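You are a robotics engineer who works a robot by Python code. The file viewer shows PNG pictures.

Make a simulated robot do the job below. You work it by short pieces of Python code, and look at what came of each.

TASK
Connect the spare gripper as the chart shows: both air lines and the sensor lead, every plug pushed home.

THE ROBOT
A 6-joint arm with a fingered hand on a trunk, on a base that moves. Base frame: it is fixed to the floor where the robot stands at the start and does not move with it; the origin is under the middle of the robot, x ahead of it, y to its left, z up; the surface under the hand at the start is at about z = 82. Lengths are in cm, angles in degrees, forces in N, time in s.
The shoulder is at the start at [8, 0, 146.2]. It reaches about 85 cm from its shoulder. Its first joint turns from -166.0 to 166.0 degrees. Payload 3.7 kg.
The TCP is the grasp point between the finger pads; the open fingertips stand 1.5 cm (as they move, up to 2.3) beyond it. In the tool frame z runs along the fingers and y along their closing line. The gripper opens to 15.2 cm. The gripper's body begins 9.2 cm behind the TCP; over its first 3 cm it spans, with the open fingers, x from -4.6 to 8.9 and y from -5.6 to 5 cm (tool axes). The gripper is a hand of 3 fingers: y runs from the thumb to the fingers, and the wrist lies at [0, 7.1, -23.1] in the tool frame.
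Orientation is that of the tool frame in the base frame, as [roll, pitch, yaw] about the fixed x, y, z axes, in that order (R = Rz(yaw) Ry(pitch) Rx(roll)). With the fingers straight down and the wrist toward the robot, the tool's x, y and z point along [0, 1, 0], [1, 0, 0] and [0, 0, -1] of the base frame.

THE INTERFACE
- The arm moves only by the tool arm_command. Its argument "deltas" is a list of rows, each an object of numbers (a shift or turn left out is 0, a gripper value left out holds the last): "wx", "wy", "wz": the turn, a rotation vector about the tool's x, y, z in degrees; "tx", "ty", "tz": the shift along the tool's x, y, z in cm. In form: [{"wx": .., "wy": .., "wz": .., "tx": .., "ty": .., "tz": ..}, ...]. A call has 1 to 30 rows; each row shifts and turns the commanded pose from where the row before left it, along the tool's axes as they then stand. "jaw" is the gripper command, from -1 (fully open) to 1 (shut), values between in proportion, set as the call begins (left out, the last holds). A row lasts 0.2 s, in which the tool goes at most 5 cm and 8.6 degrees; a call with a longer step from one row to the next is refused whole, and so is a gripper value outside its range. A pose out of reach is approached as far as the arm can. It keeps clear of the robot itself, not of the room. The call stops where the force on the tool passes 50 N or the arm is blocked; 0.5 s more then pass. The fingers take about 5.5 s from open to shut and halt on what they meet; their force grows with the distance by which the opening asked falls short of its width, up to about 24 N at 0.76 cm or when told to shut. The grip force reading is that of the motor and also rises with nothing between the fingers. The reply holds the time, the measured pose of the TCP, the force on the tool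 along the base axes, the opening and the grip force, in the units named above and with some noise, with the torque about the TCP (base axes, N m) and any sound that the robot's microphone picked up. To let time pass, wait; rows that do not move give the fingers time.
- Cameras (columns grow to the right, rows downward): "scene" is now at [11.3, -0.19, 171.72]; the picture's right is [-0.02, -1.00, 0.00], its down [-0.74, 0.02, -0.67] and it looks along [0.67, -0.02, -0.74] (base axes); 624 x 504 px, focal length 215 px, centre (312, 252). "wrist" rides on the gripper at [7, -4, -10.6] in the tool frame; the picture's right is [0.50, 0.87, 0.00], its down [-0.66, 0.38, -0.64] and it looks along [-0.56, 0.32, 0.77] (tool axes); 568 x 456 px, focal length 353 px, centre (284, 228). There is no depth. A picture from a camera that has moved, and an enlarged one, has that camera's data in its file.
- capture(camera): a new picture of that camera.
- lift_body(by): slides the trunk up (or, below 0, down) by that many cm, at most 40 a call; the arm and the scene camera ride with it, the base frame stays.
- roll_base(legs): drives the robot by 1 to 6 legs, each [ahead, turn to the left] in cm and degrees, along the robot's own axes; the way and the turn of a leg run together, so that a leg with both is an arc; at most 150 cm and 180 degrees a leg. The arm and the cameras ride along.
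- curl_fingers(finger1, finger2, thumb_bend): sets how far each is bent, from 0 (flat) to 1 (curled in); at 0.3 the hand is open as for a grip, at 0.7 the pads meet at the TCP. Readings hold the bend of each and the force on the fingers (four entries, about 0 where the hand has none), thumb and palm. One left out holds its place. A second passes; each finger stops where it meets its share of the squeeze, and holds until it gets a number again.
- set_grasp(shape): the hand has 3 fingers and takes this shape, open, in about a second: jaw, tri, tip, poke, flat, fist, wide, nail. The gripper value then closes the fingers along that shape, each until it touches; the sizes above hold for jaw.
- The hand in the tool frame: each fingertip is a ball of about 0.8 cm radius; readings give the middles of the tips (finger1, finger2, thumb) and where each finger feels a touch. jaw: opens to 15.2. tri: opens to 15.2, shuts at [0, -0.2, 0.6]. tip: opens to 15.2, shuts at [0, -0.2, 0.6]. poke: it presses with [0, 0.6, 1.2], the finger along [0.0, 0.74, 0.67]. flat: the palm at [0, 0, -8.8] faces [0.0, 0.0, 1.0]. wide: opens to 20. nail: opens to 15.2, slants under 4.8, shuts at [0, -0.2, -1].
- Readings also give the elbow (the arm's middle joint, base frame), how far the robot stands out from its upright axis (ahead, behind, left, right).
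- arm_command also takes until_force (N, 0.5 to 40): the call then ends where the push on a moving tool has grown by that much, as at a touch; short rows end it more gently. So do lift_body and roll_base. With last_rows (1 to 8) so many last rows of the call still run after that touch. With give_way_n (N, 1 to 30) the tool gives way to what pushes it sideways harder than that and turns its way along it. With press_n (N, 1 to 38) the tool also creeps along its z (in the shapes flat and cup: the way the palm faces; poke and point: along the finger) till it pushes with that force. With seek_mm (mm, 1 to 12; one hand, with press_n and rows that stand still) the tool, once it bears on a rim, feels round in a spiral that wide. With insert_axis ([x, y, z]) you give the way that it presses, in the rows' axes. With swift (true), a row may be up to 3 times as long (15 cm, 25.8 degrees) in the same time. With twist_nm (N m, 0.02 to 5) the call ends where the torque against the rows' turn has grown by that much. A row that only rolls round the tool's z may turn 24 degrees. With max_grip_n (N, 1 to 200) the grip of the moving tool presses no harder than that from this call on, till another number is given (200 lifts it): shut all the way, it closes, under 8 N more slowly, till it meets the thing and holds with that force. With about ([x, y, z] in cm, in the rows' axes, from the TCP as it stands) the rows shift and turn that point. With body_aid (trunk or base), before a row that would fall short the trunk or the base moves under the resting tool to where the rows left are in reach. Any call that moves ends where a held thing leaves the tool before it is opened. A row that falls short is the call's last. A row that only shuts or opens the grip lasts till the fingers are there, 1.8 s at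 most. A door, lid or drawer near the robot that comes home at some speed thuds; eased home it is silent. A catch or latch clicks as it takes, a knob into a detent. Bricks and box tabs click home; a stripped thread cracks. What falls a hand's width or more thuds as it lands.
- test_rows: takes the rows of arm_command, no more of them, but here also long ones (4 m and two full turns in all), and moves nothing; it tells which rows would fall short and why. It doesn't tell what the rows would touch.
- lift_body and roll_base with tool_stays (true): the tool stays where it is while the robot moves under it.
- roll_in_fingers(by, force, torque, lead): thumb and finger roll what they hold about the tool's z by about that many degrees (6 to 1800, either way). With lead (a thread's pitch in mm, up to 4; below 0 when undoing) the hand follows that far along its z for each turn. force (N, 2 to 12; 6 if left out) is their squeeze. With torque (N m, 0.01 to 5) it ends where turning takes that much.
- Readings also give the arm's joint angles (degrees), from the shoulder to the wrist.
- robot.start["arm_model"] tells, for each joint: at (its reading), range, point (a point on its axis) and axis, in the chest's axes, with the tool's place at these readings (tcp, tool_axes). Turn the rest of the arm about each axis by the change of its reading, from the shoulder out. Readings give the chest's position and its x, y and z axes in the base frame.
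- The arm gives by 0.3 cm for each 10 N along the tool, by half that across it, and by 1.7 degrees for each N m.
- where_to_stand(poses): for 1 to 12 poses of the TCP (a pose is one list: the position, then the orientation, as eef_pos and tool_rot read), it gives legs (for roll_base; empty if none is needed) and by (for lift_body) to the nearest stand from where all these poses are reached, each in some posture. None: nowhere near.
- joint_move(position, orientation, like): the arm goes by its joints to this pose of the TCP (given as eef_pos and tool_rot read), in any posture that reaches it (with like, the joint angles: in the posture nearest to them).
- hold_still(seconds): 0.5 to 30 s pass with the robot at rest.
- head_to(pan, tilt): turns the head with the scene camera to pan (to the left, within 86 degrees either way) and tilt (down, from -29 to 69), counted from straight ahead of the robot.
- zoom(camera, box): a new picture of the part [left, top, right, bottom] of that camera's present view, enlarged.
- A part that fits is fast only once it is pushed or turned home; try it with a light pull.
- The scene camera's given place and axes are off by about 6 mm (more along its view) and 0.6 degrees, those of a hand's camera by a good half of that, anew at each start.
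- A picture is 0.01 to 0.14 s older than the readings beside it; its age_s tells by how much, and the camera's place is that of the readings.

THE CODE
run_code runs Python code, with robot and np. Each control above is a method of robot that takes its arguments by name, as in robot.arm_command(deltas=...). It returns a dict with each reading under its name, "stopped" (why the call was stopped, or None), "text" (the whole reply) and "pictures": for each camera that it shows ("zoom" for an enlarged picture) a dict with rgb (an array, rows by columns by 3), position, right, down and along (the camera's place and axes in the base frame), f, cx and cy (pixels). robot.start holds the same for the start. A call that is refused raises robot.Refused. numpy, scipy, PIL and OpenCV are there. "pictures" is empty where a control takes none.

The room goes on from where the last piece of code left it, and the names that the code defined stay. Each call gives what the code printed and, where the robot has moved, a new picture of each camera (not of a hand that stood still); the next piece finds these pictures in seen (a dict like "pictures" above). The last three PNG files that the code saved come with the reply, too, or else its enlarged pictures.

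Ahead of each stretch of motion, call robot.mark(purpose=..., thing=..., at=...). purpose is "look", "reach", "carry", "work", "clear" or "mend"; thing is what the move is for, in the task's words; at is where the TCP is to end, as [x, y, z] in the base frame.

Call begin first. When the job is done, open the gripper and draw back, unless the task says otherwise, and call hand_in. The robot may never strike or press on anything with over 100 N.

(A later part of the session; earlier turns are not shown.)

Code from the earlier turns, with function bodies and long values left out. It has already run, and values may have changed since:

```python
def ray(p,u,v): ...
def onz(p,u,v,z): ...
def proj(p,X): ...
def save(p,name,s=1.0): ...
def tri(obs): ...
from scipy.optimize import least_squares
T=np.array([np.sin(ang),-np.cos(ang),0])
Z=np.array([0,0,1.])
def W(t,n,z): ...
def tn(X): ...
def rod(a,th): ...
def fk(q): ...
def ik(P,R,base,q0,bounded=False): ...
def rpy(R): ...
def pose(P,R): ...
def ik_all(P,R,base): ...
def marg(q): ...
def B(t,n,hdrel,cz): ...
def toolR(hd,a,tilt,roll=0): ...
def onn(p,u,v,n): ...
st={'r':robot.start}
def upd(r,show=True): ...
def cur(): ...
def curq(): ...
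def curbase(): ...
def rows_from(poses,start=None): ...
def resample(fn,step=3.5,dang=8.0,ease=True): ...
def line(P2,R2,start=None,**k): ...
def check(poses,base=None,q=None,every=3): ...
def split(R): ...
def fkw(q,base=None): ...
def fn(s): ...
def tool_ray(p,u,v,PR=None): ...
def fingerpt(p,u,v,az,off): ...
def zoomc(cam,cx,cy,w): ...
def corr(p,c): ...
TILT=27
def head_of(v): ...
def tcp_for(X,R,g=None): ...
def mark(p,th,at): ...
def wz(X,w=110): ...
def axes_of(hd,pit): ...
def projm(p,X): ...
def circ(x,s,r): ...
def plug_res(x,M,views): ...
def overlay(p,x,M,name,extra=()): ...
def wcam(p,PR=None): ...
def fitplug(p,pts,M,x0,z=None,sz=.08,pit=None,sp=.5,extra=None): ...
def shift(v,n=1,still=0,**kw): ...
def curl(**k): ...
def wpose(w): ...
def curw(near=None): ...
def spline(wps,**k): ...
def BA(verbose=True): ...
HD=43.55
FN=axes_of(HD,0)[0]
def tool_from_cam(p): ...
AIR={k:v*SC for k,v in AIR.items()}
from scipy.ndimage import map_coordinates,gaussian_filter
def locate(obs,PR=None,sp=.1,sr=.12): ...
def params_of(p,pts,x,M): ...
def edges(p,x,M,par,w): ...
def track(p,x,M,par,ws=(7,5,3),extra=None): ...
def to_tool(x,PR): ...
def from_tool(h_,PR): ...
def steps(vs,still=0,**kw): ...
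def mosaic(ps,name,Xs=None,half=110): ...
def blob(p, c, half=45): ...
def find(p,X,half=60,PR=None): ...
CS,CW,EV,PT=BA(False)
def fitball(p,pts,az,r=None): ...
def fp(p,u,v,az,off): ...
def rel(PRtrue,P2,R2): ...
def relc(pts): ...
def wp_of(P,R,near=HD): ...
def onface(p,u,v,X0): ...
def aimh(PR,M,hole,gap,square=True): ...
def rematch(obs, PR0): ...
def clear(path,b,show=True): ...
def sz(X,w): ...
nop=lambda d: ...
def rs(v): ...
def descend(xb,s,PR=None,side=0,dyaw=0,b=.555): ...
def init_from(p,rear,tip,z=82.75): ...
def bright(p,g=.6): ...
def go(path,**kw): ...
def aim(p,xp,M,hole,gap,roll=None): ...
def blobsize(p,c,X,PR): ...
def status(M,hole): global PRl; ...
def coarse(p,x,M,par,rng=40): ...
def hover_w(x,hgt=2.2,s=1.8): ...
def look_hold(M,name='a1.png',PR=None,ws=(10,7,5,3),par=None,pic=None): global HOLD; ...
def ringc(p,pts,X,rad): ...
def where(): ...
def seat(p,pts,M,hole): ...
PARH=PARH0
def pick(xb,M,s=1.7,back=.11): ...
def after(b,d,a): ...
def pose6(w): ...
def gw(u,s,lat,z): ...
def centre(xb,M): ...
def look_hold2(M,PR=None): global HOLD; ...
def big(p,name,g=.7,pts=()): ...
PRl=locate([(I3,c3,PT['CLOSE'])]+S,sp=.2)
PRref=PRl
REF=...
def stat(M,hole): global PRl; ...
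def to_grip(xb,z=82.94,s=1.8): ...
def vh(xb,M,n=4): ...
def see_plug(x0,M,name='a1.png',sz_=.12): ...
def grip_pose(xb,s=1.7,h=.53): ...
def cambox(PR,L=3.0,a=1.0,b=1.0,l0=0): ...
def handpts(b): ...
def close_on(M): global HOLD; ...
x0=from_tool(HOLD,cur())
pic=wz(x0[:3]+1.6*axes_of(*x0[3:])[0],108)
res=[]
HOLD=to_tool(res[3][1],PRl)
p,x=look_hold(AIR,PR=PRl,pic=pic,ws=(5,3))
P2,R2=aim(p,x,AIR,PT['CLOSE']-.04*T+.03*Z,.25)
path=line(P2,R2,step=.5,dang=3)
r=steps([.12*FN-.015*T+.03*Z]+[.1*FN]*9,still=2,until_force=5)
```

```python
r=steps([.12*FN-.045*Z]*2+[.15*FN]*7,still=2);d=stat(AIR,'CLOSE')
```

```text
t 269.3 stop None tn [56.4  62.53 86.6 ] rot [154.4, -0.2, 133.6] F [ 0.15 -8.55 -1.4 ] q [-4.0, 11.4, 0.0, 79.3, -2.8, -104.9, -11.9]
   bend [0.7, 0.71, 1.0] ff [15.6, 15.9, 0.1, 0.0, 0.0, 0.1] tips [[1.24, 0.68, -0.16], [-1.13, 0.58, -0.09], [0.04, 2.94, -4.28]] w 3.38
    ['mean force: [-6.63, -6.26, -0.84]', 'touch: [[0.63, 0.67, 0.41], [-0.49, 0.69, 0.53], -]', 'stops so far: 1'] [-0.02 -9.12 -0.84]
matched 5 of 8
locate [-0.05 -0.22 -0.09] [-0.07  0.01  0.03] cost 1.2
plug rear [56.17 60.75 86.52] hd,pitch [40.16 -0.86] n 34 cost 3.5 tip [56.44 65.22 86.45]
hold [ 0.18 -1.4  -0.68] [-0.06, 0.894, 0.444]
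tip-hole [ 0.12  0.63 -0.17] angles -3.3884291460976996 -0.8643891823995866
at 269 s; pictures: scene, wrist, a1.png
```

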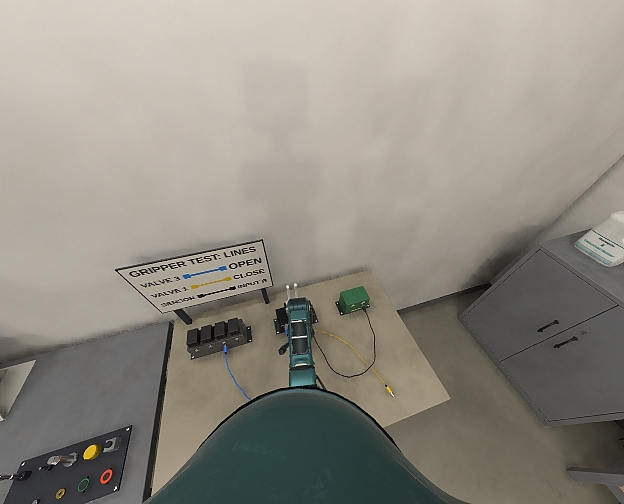

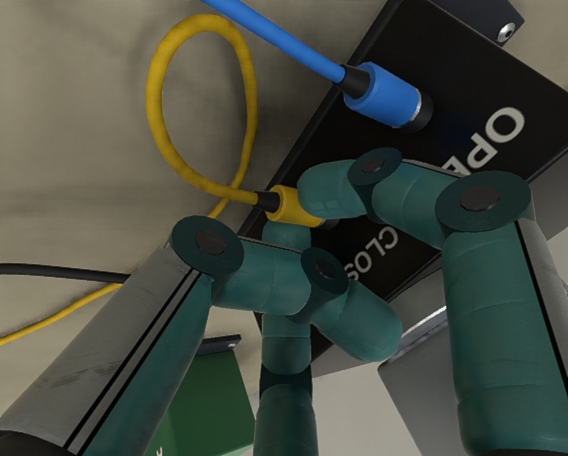

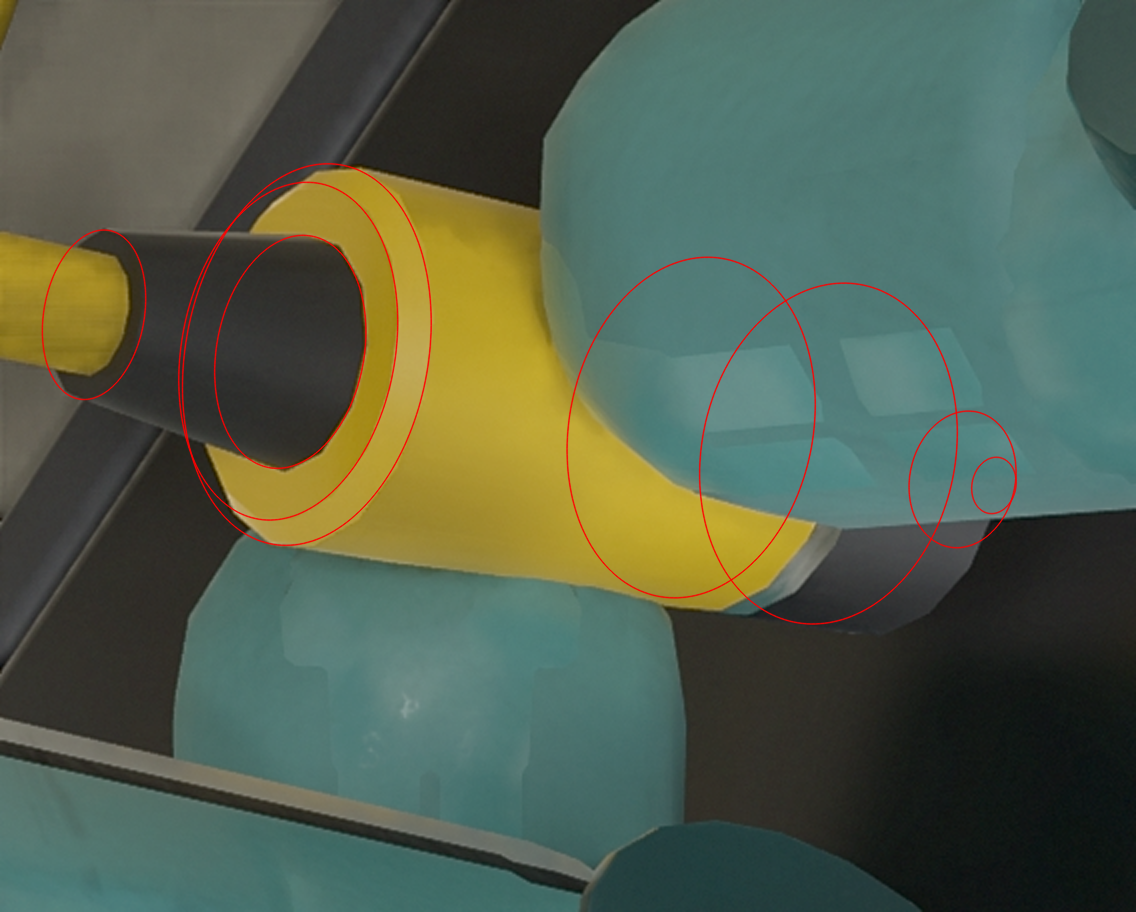

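```python
def look_hold2(M,PR=None):
    global HOLD
    PR=PR or cur();x0=from_tool(HOLD,cur());pic=wz(x0[:3]+1.5*axes_of(*x0[3:])[0],110);p=wcam(pic,PR)
    def run(x):
        for w in (10,7,5,3):
            pts=edges(p,x,M,PARH,w)
            s=least_squares(lambda v:plug_res(v,M,[(p,pts)])/.012,x,x_scale=[1,1,1,20,20],loss='cauchy',f_scale=1.5);x=s.x
        return x
    def turn(x,dh,dp,s):
        x=x.copy();c=x[:3]+s*axes_of(*x[3:])[0];x[3]+=dh;x[4]+=dp;x[:3]=c-s*axes_of(*x[3:])[0];return x
    im=gaussian_filter(np.sqrt(p['rgb'].astype(float)+8),(1.5,1.5,0));gy,gx=np.gradient(im,axis=(0,1))
    def score(x):
        f,l,u=axes_of(*x[3:]);S=0
        for k,a in PARH:
            if k in M: e=np.cos(a)*l+np.sin(a)*u;X=x[:3]+M[k][0]*f+M[k][1]*e;tg=np.cross(f,e)
            else: C=x[:3]+a[0]*f;m=np.cross(C-p['position'],f);m/=np.linalg.norm(m);X=C+a[1]*m*M['ch'][1];tg=f
            c=proj(p,X);t=proj(p,X+.01*tg)-c;t/=np.linalg.norm(t);i,j=int(round(c[0])),int(round(c[1]))
            if 0<=i<568 and 0<=j<456: S+=min(np.linalg.norm(-t[1]*gx[j,i]+t[0]*gy[j,i]),.35)
        return S
    c=[run(coarse(p,turn(from_tool(HOLD,PR),dh,dp,2),M,PARH,55)) for dh,dp in [(0,0),(-3,3),(3,-3)]]
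    x=max(c,key=score);c+=[run(turn(x,dh,dp,.8)) for dh,dp in [(2,3),(4,5),(-2,-3),(-4,-5),(0,3),(0,-3)]];x=max(c,key=score)
    print('score',round(score(x),1));HOLD=to_tool(x,PR);return look_hold(M,PR=PR,pic=pic,ws=(5,3))
d=stat(AIR,'CLOSE');r=st['r'];relc(r.get('touch',[]));relc(r['fingertips'][:2])
```

```text
matched 5 of 8
locate [-0.05 -0.22 -0.09] [-0.07  0.01  0.03] cost 1.2
score 10.6
plug rear [56.25 60.82 86.43] hd,pitch [43.5   3.46] n 37 cost 6.0 tip [56.25 65.29 86.7 ]
hold [ 0.11 -1.38 -0.57] [-0.002, 0.927, 0.376]
tip-hole [-0.07  0.7   0.08] angles -0.05153392377960131 3.4649075841326495
  s,lat,up [ 2.27  0.52 -0.14]
  s,lat,up [ 2.33 -0.6  -0.25]
  s,lat,up [2.06 1.13 0.39]
  s,lat,up [ 2.   -1.24  0.29]
at 269 s; pictures: a1.png
```

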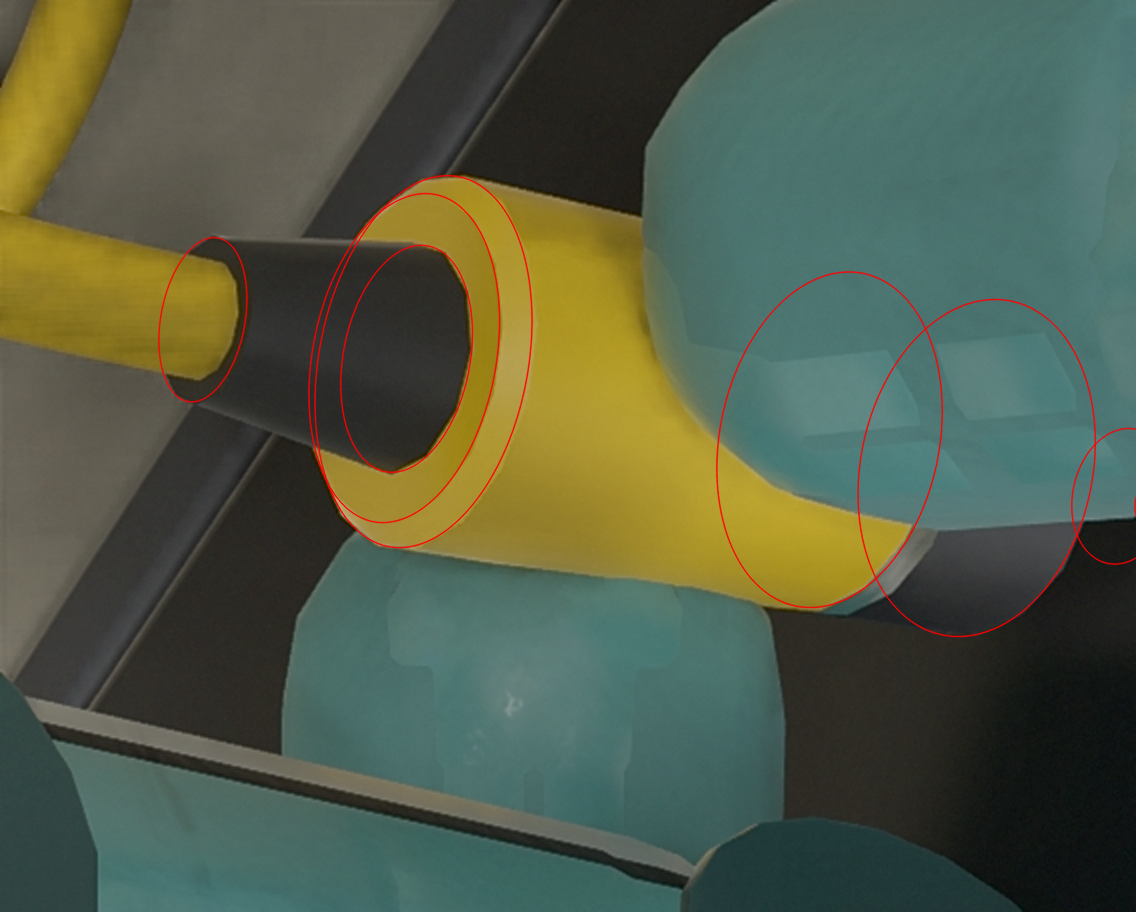

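```python
r=steps([.05*FN+.07*Z]*2+[.12*FN+.015*Z]*3,still=2);d=stat(AIR,'CLOSE');relc(r['fingertips'][:2])
```

```text
t 270.9 stop None tn [56.39 62.73 86.44] rot [154.8, -0.2, 133.4] F [  0.68 -12.5   -4.9 ] q [-4.1, 12.0, 0.0, 78.7, -2.9, -105.3, -11.8]
   bend [0.7, 0.71, 1.0] ff [17.9, 18.6, 0.0, 0.0, 0.0, 0.0] tips [[1.24, 0.68, -0.16], [-1.13, 0.58, -0.09], [0.04, 2.94, -4.28]] w 3.37
    ['mean force: [-7.83, -8.41, -3.68]', 'touch: [[0.64, 0.86, 0.47], [-0.55, 0.73, 0.47], -]', 'heard: snap', 'stops so far: 1'] [  0.71 -11.47  -3.68]
matched 5 of 8
locate [-0.04 -0.28  0.19] [-0.06  0.02  0.05] cost 2.0
score 10.8
plug rear [56.27 61.   86.65] hd,pitch [43.77  0.45] n 37 cost 4.1 tip [56.25 65.47 86.68]
hold [ 0.07 -1.31 -0.64] [0.006, 0.908, 0.418]
tip-hole [-0.06  0.89  0.06] angles 0.21850708977029143 0.44603954750130703
  s,lat,up [2.01 1.16 0.4 ]
  s,lat,up [ 1.94 -1.21  0.29]
at 271 s; pictures: scene, wrist, a1.png
```

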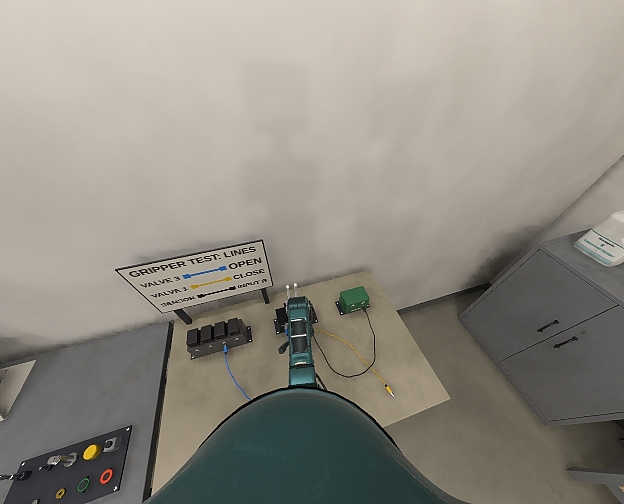

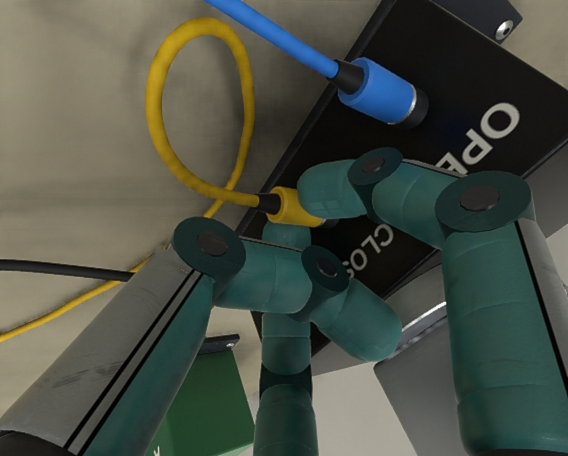

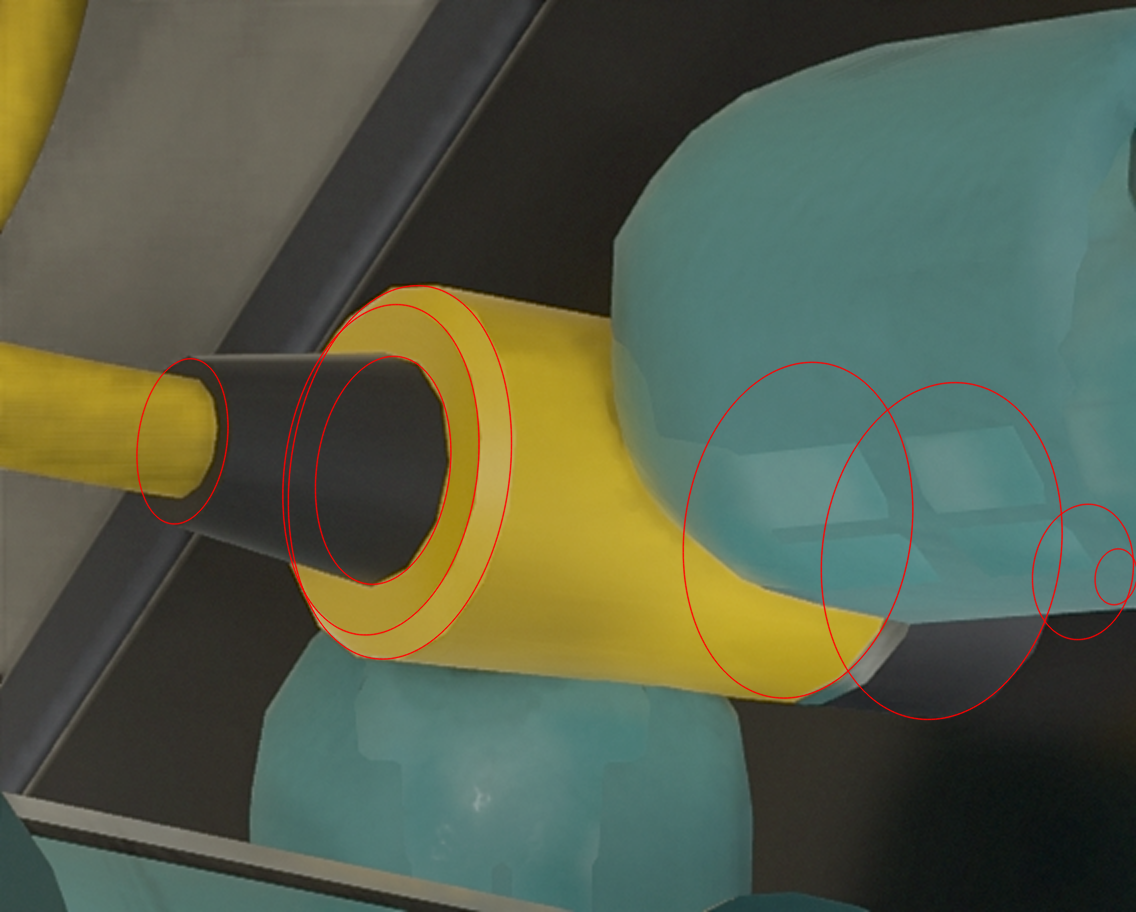

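```python
r=steps([-.25*FN-.065*Z]*3+[-.15*FN-.03*Z,-.1*FN-.02*Z],still=3);d=stat(AIR,'CLOSE')
po=wcam(wz(PT['OPEN']-1.8*FN,130),PRl);xo=np.r_[PT['OPEN']-3.6*FN,HD,0];overlay(bright(po,.6),xo,AIR,'b.png')
```

```text
t 273.0 stop None tn [56.39 62.66 86.45] rot [153.8, 0.0, 133.4] F [0.54 1.15 0.  ] q [-3.9, 10.8, 0.0, 80.3, -2.8, -104.8, -11.9]
   bend [0.7, 0.7, 1.0] ff [12.0, 12.4, 0.0, 0.0, 0.0, 0.0] tips [[1.24, 0.68, -0.16], [-1.13, 0.58, -0.09], [0.04, 2.94, -4.28]] w 3.38
    ['mean force: [0.89, 0.1, -0.38]', 'touch: [[0.59, 0.77, 0.36], [-0.61, 0.7, 0.53], -]', 'stops so far: 1'] [ 0.54  0.71 -0.38]
matched 5 of 8
locate [-0.05 -0.28  0.19] [-0.05  0.02  0.05] cost 2.0
score 10.9
plug rear [56.28 61.   86.61] hd,pitch [43.84  0.92] n 37 cost 3.0 tip [56.26 65.47 86.68]
hold [ 0.06 -1.26 -0.58] [0.007, 0.905, 0.426]
tip-hole [-0.06  0.89  0.06] angles 0.2895907078119393 0.9150957143039934
at 273 s; pictures: scene, wrist, a1.png, b.png
```

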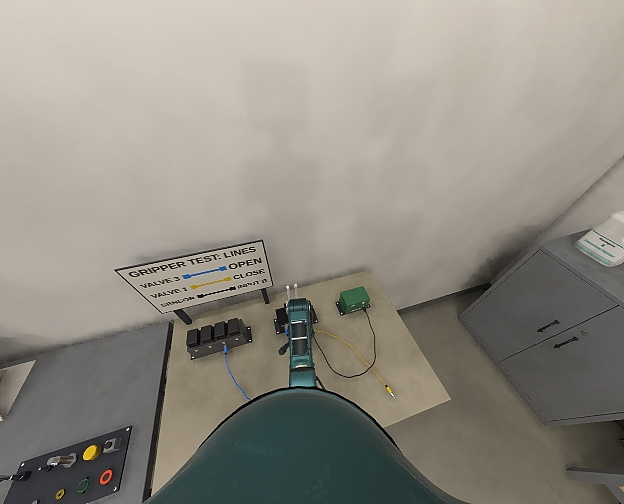

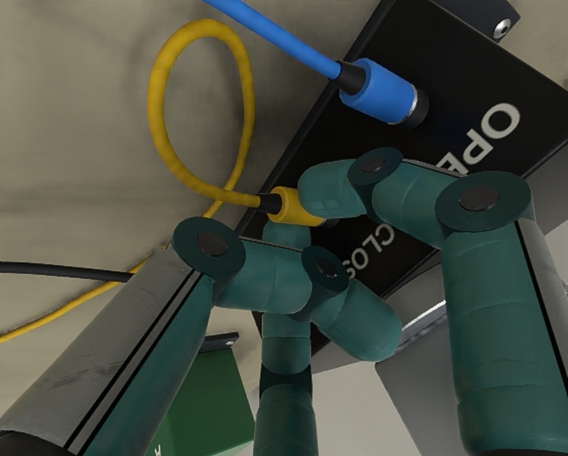

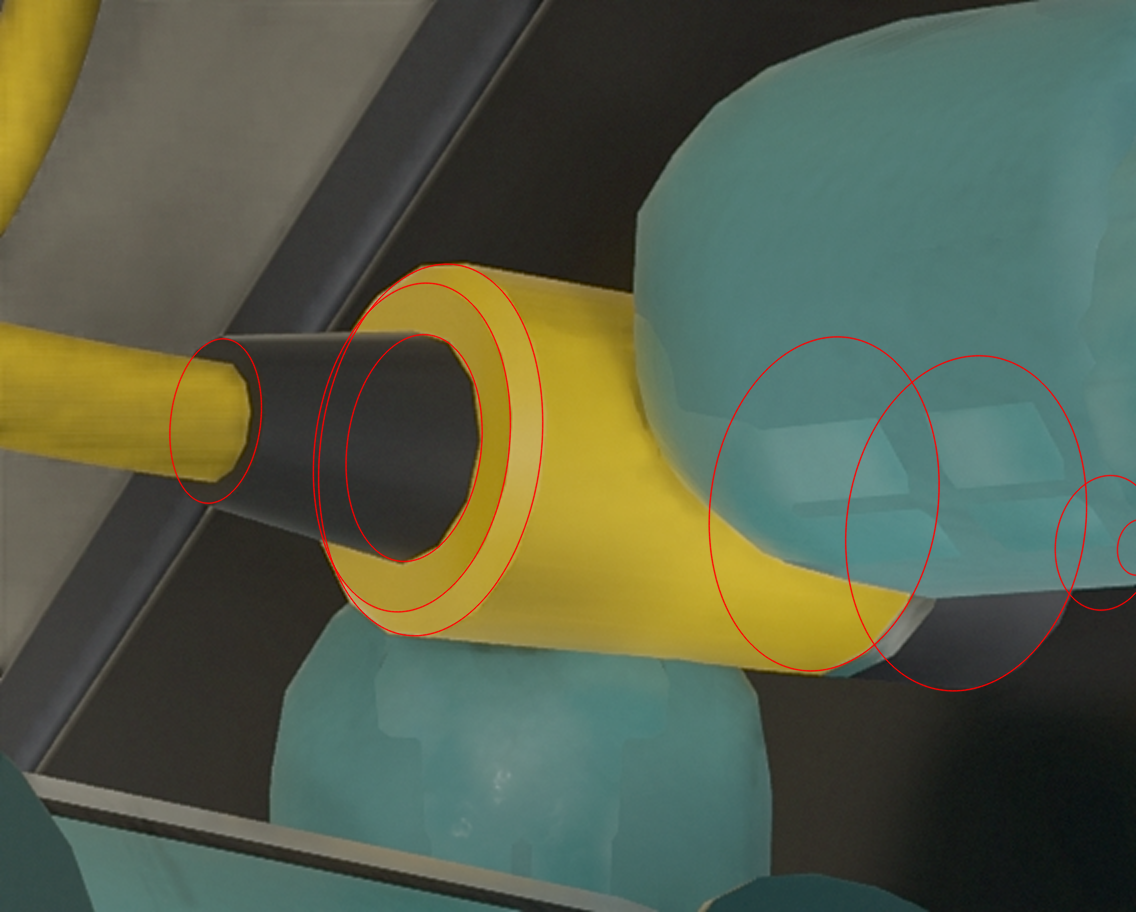

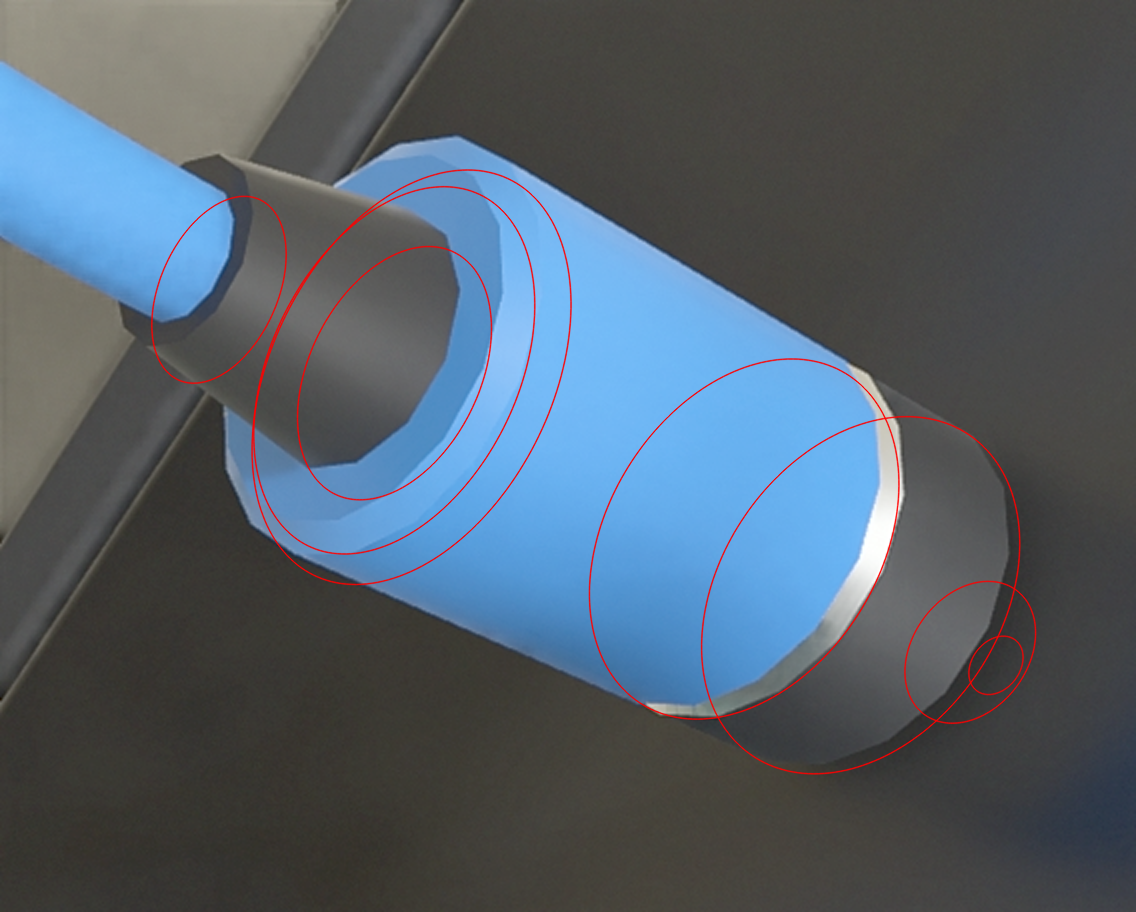

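```python
r=steps([-.12*FN]*2,still=3);d=stat(AIR,'CLOSE')
seat(po,dict(rr=[(218,154),(243,170),(251,208),(241,256),(213,301),(150,342),(123,326)],rb=[(447,236),(460,290),(445,360),(410,425),(358,462),(310,467)],rf=[(468,170),(497,220),(503,290),(490,355),(455,425),(400,485),(340,519)],ch=[(457,136),(250,522),(226,460)],side=[(600,219),(800,335),(400,598),(600,686)],bc=[(850,367),(875,415),(880,485),(858,565),(820,630),(760,682),(695,705)],cf=[(972,436),(1003,485),(1009,550),(989,624),(945,693),(888,740),(825,763)]),AIR,PT['OPEN'])
```

```text
t 274.1 stop None tn [56.37 62.45 86.5 ] rot [153.7, 0.0, 133.4] F [0.24 4.46 0.2 ] q [-3.8, 10.5, 0.0, 80.8, -2.8, -104.8, -12.0]
   bend [0.7, 0.7, 1.0] ff [10.6, 10.5, 0.0, 0.0, 0.0, 0.0] tips [[1.24, 0.68, -0.16], [-1.13, 0.58, -0.09], [0.04, 2.94, -4.28]] w 3.39
    ['mean force: [3.38, 3.21, 0.15]', 'touch: [[0.57, 0.77, 0.38], [-0.57, 0.73, 0.5], -]', 'stops so far: 1'] [-0.    4.66  0.15]
matched 5 of 8
locate [-0.03 -0.15  0.15] [-0.04  0.01  0.04] cost 1.0
score 10.7
plug rear [56.28 60.98 86.57] hd,pitch [43.86  1.47] n 36 cost 3.0 tip [56.25 65.46 86.69]
hold [ 0.06 -1.21 -0.52] [0.007, 0.908, 0.419]
tip-hole [-0.06  0.88  0.07] angles 0.31027853517588255 1.4719165242662602
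stands out 3.711 -0.34192915188024386 [ 2.16 -0.01  0.04] 8.1
at 274 s; pictures: scene, wrist, a1.png
```

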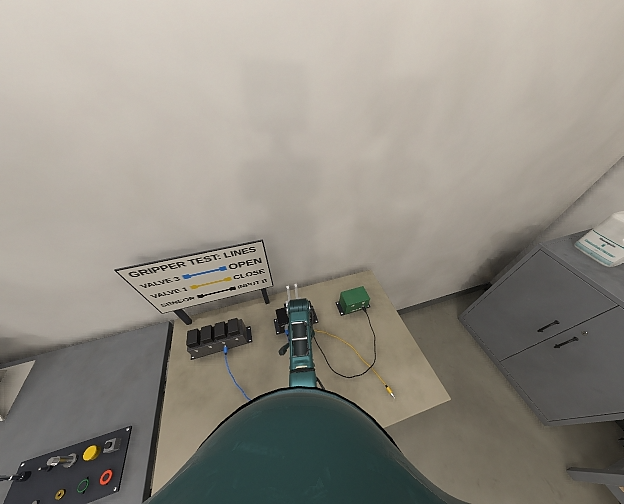

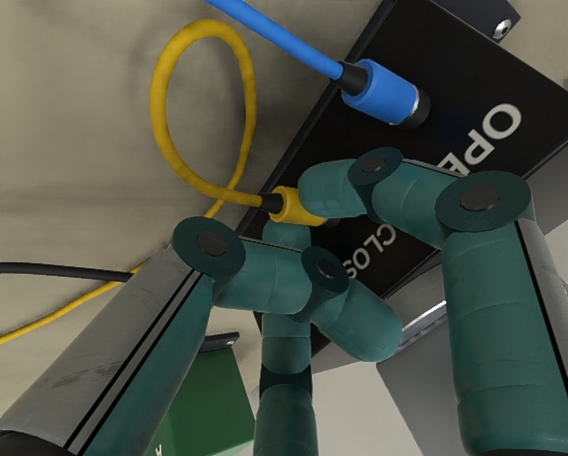

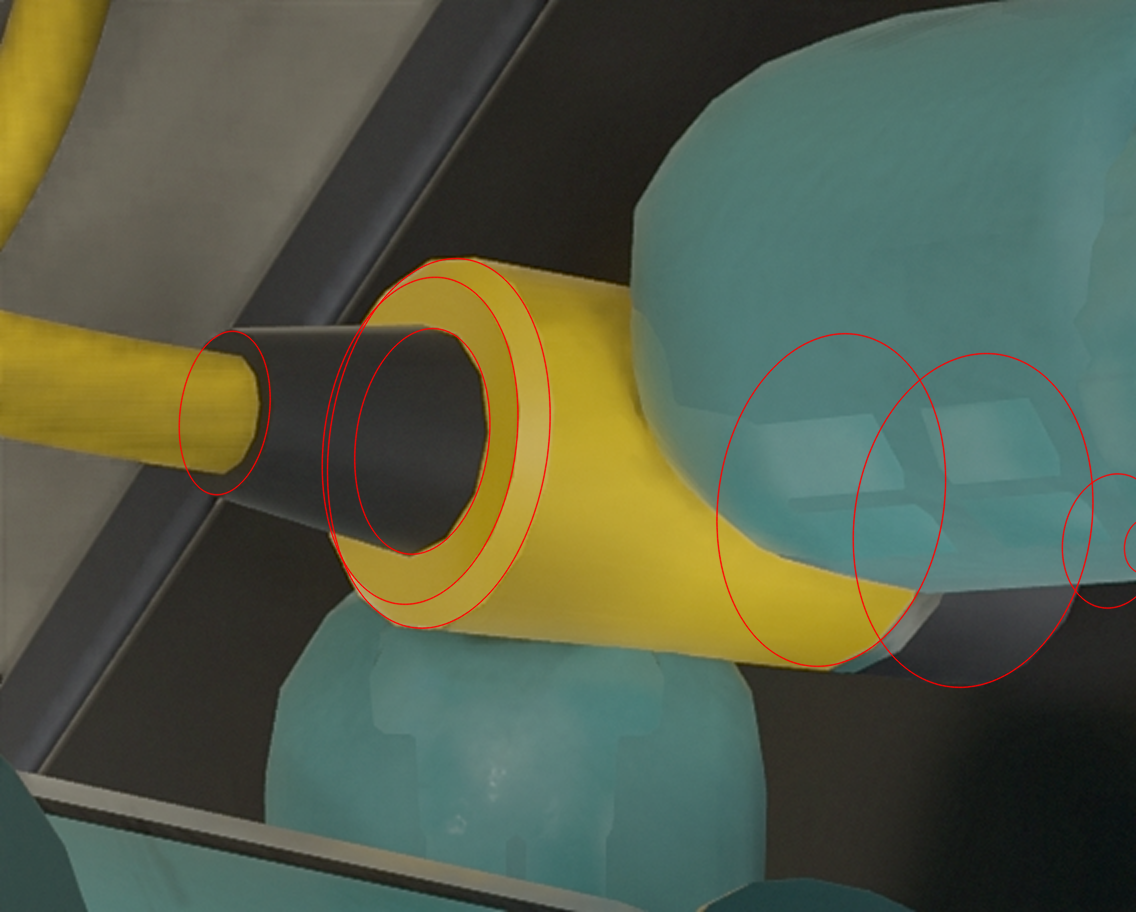

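```python
c=curw(HD);mark('clear','yellow air line plug in CLOSE',W(c[0],c[1]-1.7,c[2]+2.2))
r=curl(finger1=.63,finger2=.63);assert max(r['finger forces'][:2])<1.5
c=curw(HD);path=spline([(c[0],c[1]-.5,c[2]+1.0,HD),(c[0]+.3,c[1]-1.2,c[2]+2.5,HD)],step=.9);r=go(path+[path[-1]],until_force=4)
```

```text
t 276.1 stop None tn [56.47 62.38 86.6 ] rot [153.8, 0.0, 133.4] F [ 0.29 -0.28  0.4 ] q [-3.7, 10.5, 0.0, 80.8, -2.8, -104.9, -12.1]
   bend [0.63, 0.63, 0.99] ff [0.0, 0.0, 0.0, 0.0, 0.0, 0.1] tips [[1.93, 1.1, 0.58], [-1.89, 1.04, 0.64], [0.08, 2.96, -3.91]] w 3.77
    None 0.0
t 277.8 stop None tn [56.71 61.06 89.11] rot [153.4, 0.1, 133.6] F [-0.72  0.41  0.3 ] q [-2.9, 7.8, 0.0, 89.6, -3.1, -110.5, -13.2]
   bend [0.63, 0.63, 1.0] ff [0.0, 0.0, 0.1, 0.1, 0.1, 0.0] tips [[1.73, 1.13, 0.62], [-1.89, 1.04, 0.64], [0.04, 2.93, -3.94]] w 3.78
    ['stops so far: 1']
at 278 s; pictures: scene, wrist
```

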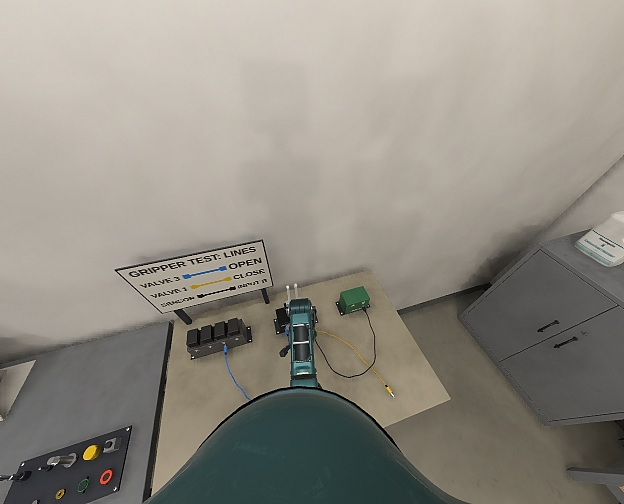

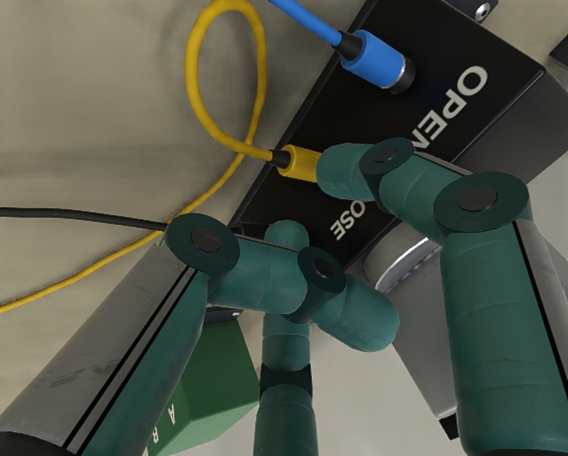

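```python
pa=wz(PT['OPEN']-1.8*FN,110);pb=wz(PT['CLOSE']-2.3*FN,100);pt=wz(PT['oP1']+.4*Z,110);pg=zoomc('wrist',483,45,100)
big(pa,'a1.png',.6);big(pb,'b.png',.6);big(pt,'c.png',.8,[proj(wcam(pt),PT[k])*2 for k in ('oE1','oE2','oP1')])
obs=rematch(REF,PRref);print([tn(o[2]).round(1).tolist() for o in obs])
```

```text
matched 4 of 8
[[57.4, 64.6, 88.7], [56.7, 64.6, 88.8], [57.4, 64.6, 89.4], [47.8, 70.7, 83.0]]
at 278 s; pictures: a1.png, b.png, c.png
```

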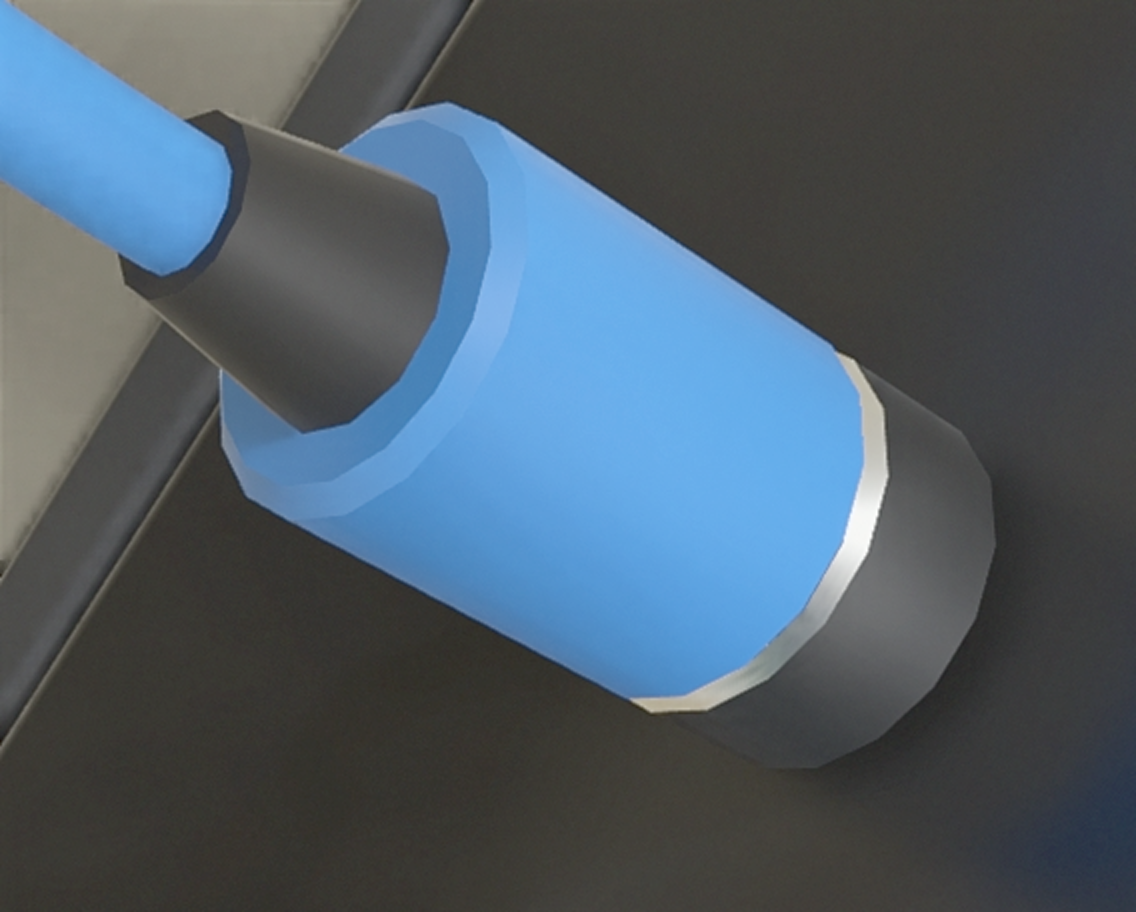

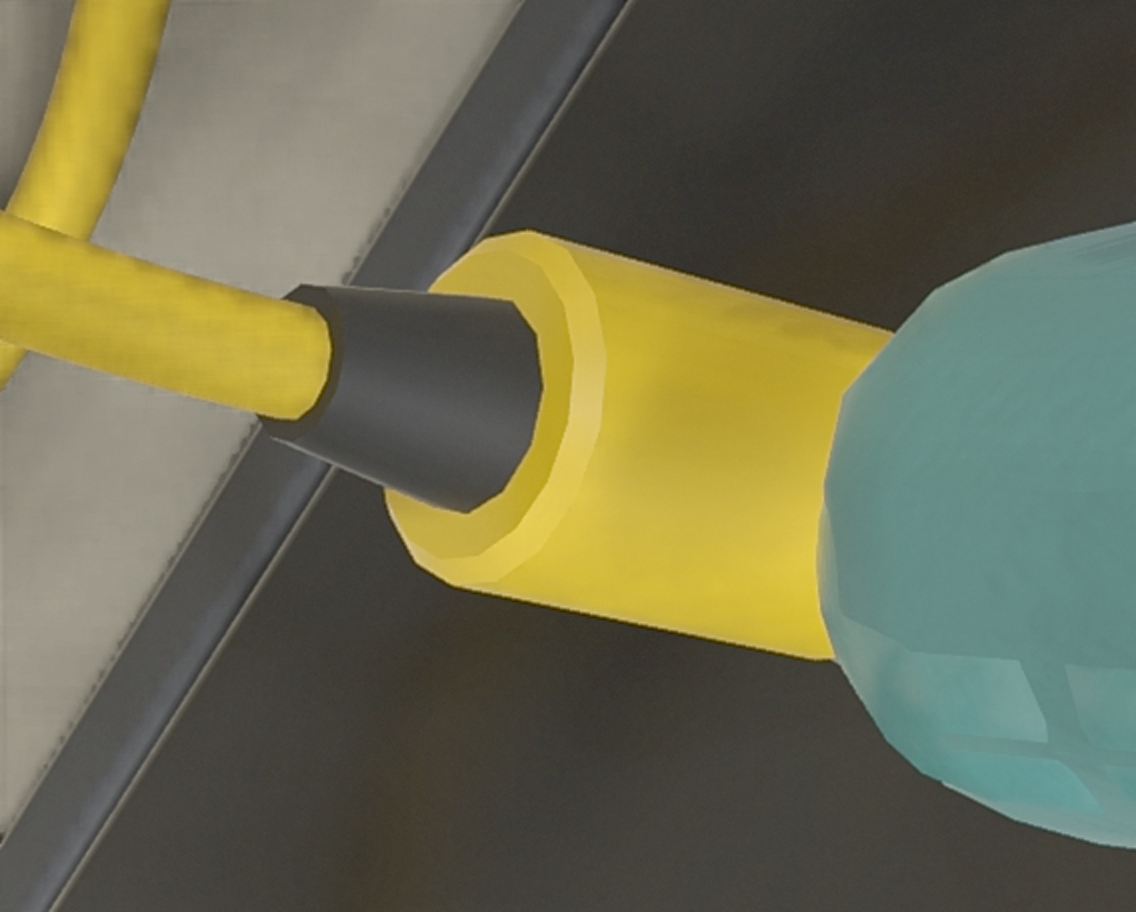

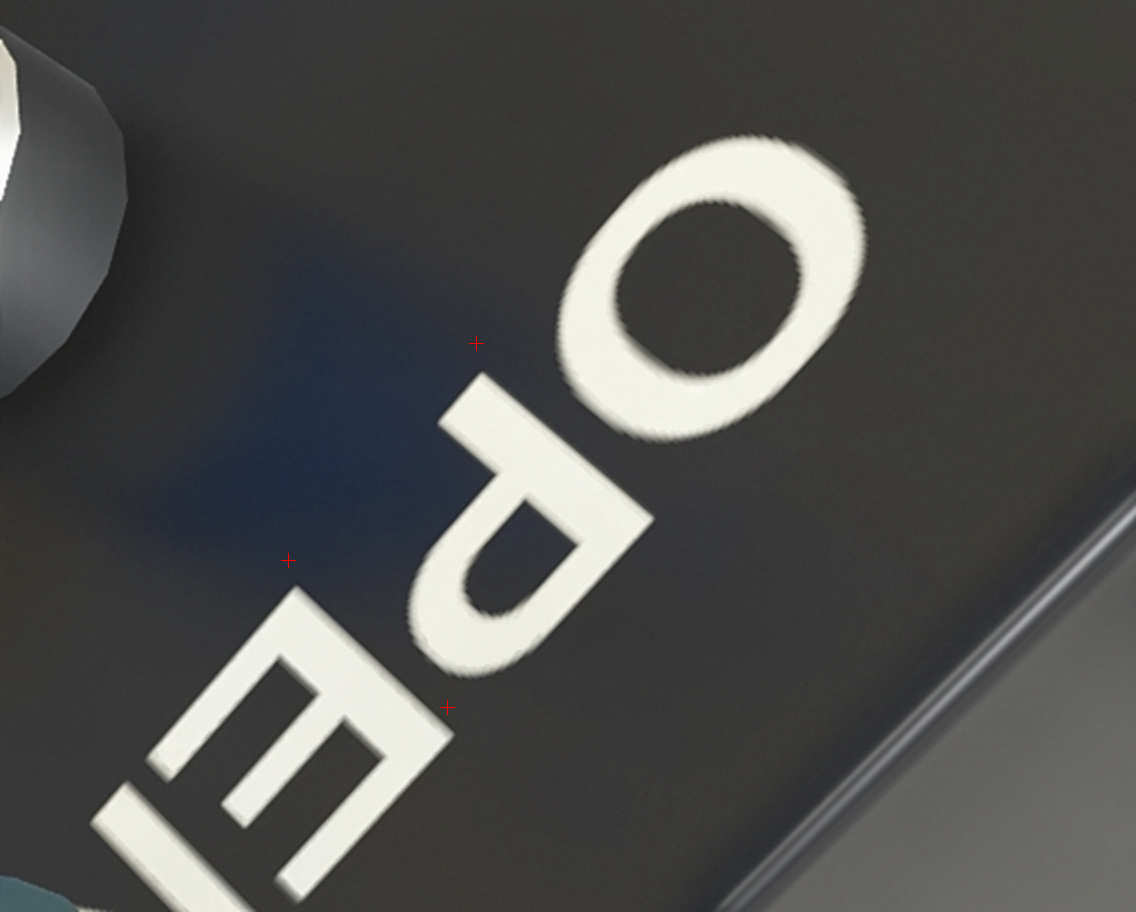

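```python
PRl=locate(obs+[(pt,(483,372),PT['oP1']),(pt,(296,586),PT['oE1']),(pt,(454,735),PT['oE2'])],sp=.2)
ptsO=dict(rr=[(217,110),(242,125),(250,163),(240,211),(215,254),(181,288),(149,300),(124,283)],rb=[(437,196),(449,250),(435,320),(400,381),(352,423),(303,433)],rf=[(422,120),(464,137),(488,183),(491,250),(476,315),(444,383),(397,440),(340,478),(284,488)],ch=[(448,103),(500,125),(247,496),(221,440)],side=[(600,191),(800,324),(400,579),(600,684)],bc=[(835,351),(859,397),(862,470),(843,548),(806,612),(750,664),(688,696),(631,700)],cf=[(961,433),(990,478),(995,543),(975,617),(934,688),(877,742),(815,767)])
ptsC=dict(rr=[(302,285),(328,287),(344,345),(336,388),(320,416),(297,436)],rb=[(512,300),(535,335),(542,388),(530,440),(504,487),(469,512)],rf=[(540,264),(566,315),(574,380),(561,452),(530,510),(484,553),(440,560)],ch=[(529,230),(568,250),(597,300),(605,375),(590,460),(548,538),(457,587),(415,564)],side=[(600,248),(850,318),(600,616),(800,655)])
seat(wcam(pa,PRl),ptsO,AIR,PT['OPEN']);seat(wcam(pa,PRl),{k:v for k,v in ptsO.items() if k not in('bc','cf')},AIR,PT['OPEN']);seat(wcam(pb,PRl),ptsC,AIR,PT['CLOSE'])
for q,pts,k in ((pa,ptsO,'OPEN'),(pb,ptsC,'CLOSE')):
    q=wcam(q,PRl);s=least_squares(lambda v:plug_res(v,AIR,[(q,pts)])/.012,np.r_[PT[k]-3.6*FN,HD,0]);print(k,tn(s.x[:3]-PT[k]),s.x[3:],s.cost)
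```

```text
locate [-0.06 -0.15 -0.01] [-0.04  0.02 -0.08] cost 1.2
stands out 3.698 -0.32579003274110363 [ 2.01 -0.01  0.04] 11.3
stands out 3.775 -0.50548170601121 [ 0.09 -0.01  0.01] 3.1
stands out 3.722 -1.9124943116787634 [-1.78 -0.01  0.  ] 4.7
OPEN [-0.04 -3.81  0.03] [43.13  1.36] 5.084051182421458
CLOSE [-0.16 -3.76  0.16] [42.12 -1.21] 3.2452530972517373
at 278 s; pictures: none, as the robot has not moved
```

```python
REFC,PRrefC=REF,PRref
REF=[(pt,(483,372),PT['oP1']),(pt,(296,586),PT['oE1']),(pt,(454,735),PT['oE2'])]+[(pt,uv,onface(wcam(pt,PRl),*uv,PT['OPEN'])) for uv in [(146,759),(654,519),(222,804)]];PRref=PRl
Rt=toolR(HD,90,TILT);Pt=W(51.52,59.6,86.8);P2,R2=rel(PRl,Pt,Rt);e=wp_of(P2,R2)
path=spline([(e[0]+1.5,e[1]+.2,89.4,HD),(e[0],e[1],88.4,HD),e],step=1.1);assert clear(path,.63)>1
mark('work','blue air line plug in OPEN',P2+.8*FN)
r=go(path+[path[-1]],until_force=3)
def seatnow(k):
    global PRl
    obs=rematch(REF,PRref);PRl=locate(obs,sp=.2);print('tool',tn(PRl[0]));p=wcam(wz(PT[k]-2*FN,112),PRl)
    x=track(p,coarse(p,np.r_[PT[k]-3.65*FN-.06*Z,HD,1],AIR,PARH,30),AIR,PARH,(8,6,4,3),lambda v:list(tn(v[:3]+3.6*axes_of(*v[3:])[0]-PT[k])[[0,2]]/.03));overlay(bright(p,.7),x,AIR,'a1.png');return p,x
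p,x=seatnow('OPEN')
```

```text
clearance,row,box,point (1.46, 0, 2, 4)
t 281.1 stop None tn [51.67 59.67 86.75] rot [152.8, -0.3, 133.6] F [-0.16  0.84 -0.1 ] q [-11.0, 4.0, 0.0, 89.4, -0.7, -106.2, -4.6]
   bend [0.63, 0.63, 0.99] ff [0.1, 0.0, 0.0, 0.1, 0.0, 0.1] tips [[1.73, 1.13, 0.62], [-1.89, 1.04, 0.64], [-0.01, 2.87, -3.95]] w 3.8
    ['stops so far: 1']
matched 6 of 6
locate [-0.1  -0.04  0.08] [-0. -0. -0.] cost 0.5
tool [51.57 59.63 86.83]
plug rear [51.5  60.88 86.54] hd,pitch [43.23  1.47] n 37 cost 3.9 tip [51.52 65.35 86.66]
at 281 s; pictures: scene, wrist, a1.png
```

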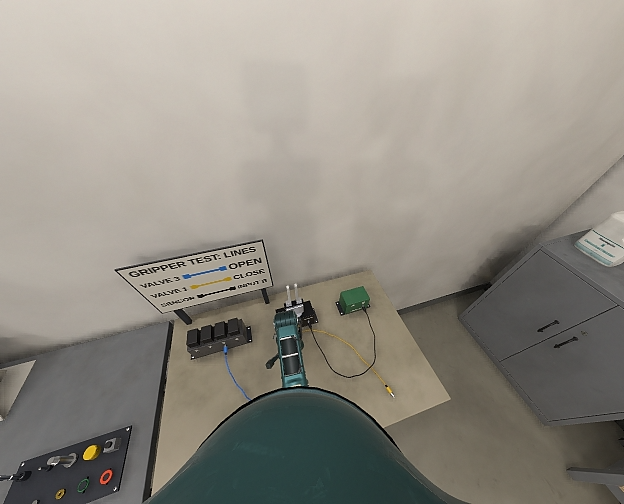

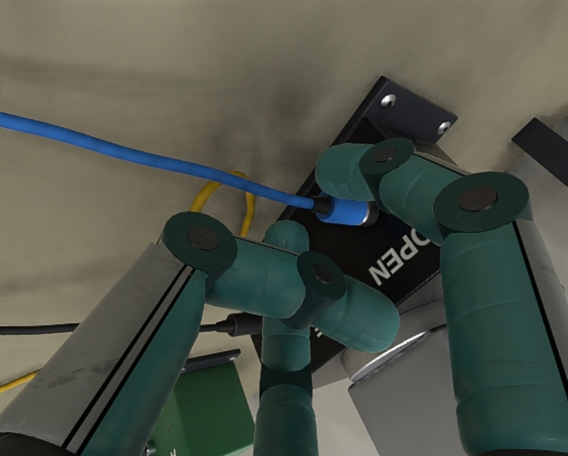

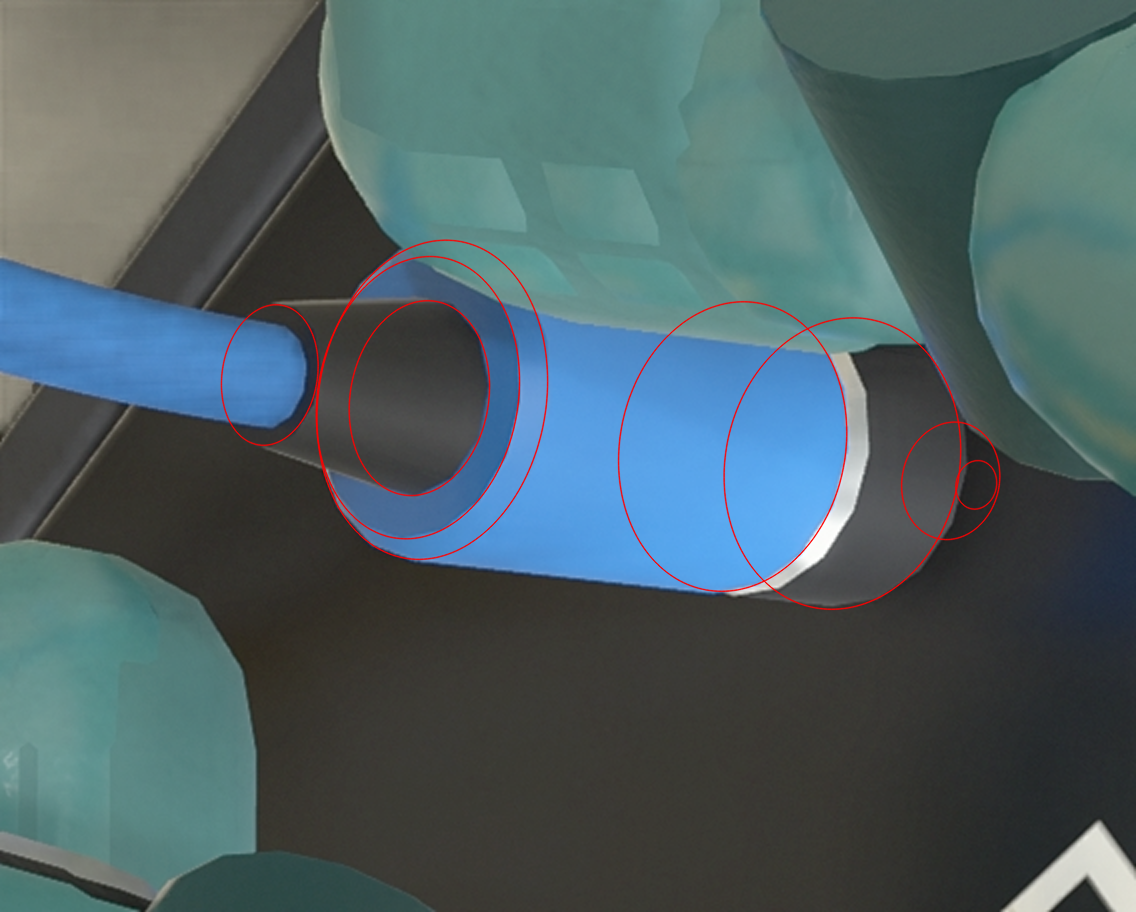

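```python
r=curl(finger1=.672,finger2=.672)
r=steps([.2*FN-.08*T-.07*Z,.2*FN]+[.15*FN]*6,still=2);p,x=seatnow('OPEN')
```

```text
t 281.9 stop None tn [51.68 59.67 86.76] rot [152.8, -0.3, 133.6] F [-0.54 -1.   -0.3 ] q [-11.0, 4.0, 0.0, 89.5, -0.8, -106.2, -4.6]
   bend [0.67, 0.67, 1.0] ff [0.1, 0.0, 0.0, 0.0, 0.0, 0.0] tips [[1.15, 0.63, 0.68], [-1.33, 0.64, 0.54], [-0.06, 2.87, -3.92]] w 3.74
    None 0.0
t 284.1 stop None tn [51.54 60.72 86.6 ] rot [152.9, -0.2, 133.3] F [ 0.31 -3.74  0.6 ] q [-11.3, 5.9, 0.0, 86.7, -0.7, -105.6, -4.2]
   bend [0.67, 0.67, 1.0] ff [1.6, 2.7, 0.0, 0.0, 0.0, 0.1] tips [[1.15, 0.63, 0.68], [-1.19, 0.74, 0.59], [-0.06, 2.87, -3.99]] w 3.75
    ['mean force: [-2.97, -3.27, 0.04]', 'touch: [[0.63, 1.02, 0.69], [-0.73, 1.02, 0.71], -]', 'stops so far: 1'] [ 0.33 -4.41  0.04]
matched 6 of 6
locate [-0.1  -0.08  0.06] [-0. -0. -0.] cost 0.5
tool [51.44 60.63 86.66]
plug rear [51.42 60.94 86.48] hd,pitch [41.94  2.1 ] n 32 cost 5.9 tip [51.54 65.42 86.65]
at 284 s; pictures: scene, wrist, a1.png
```

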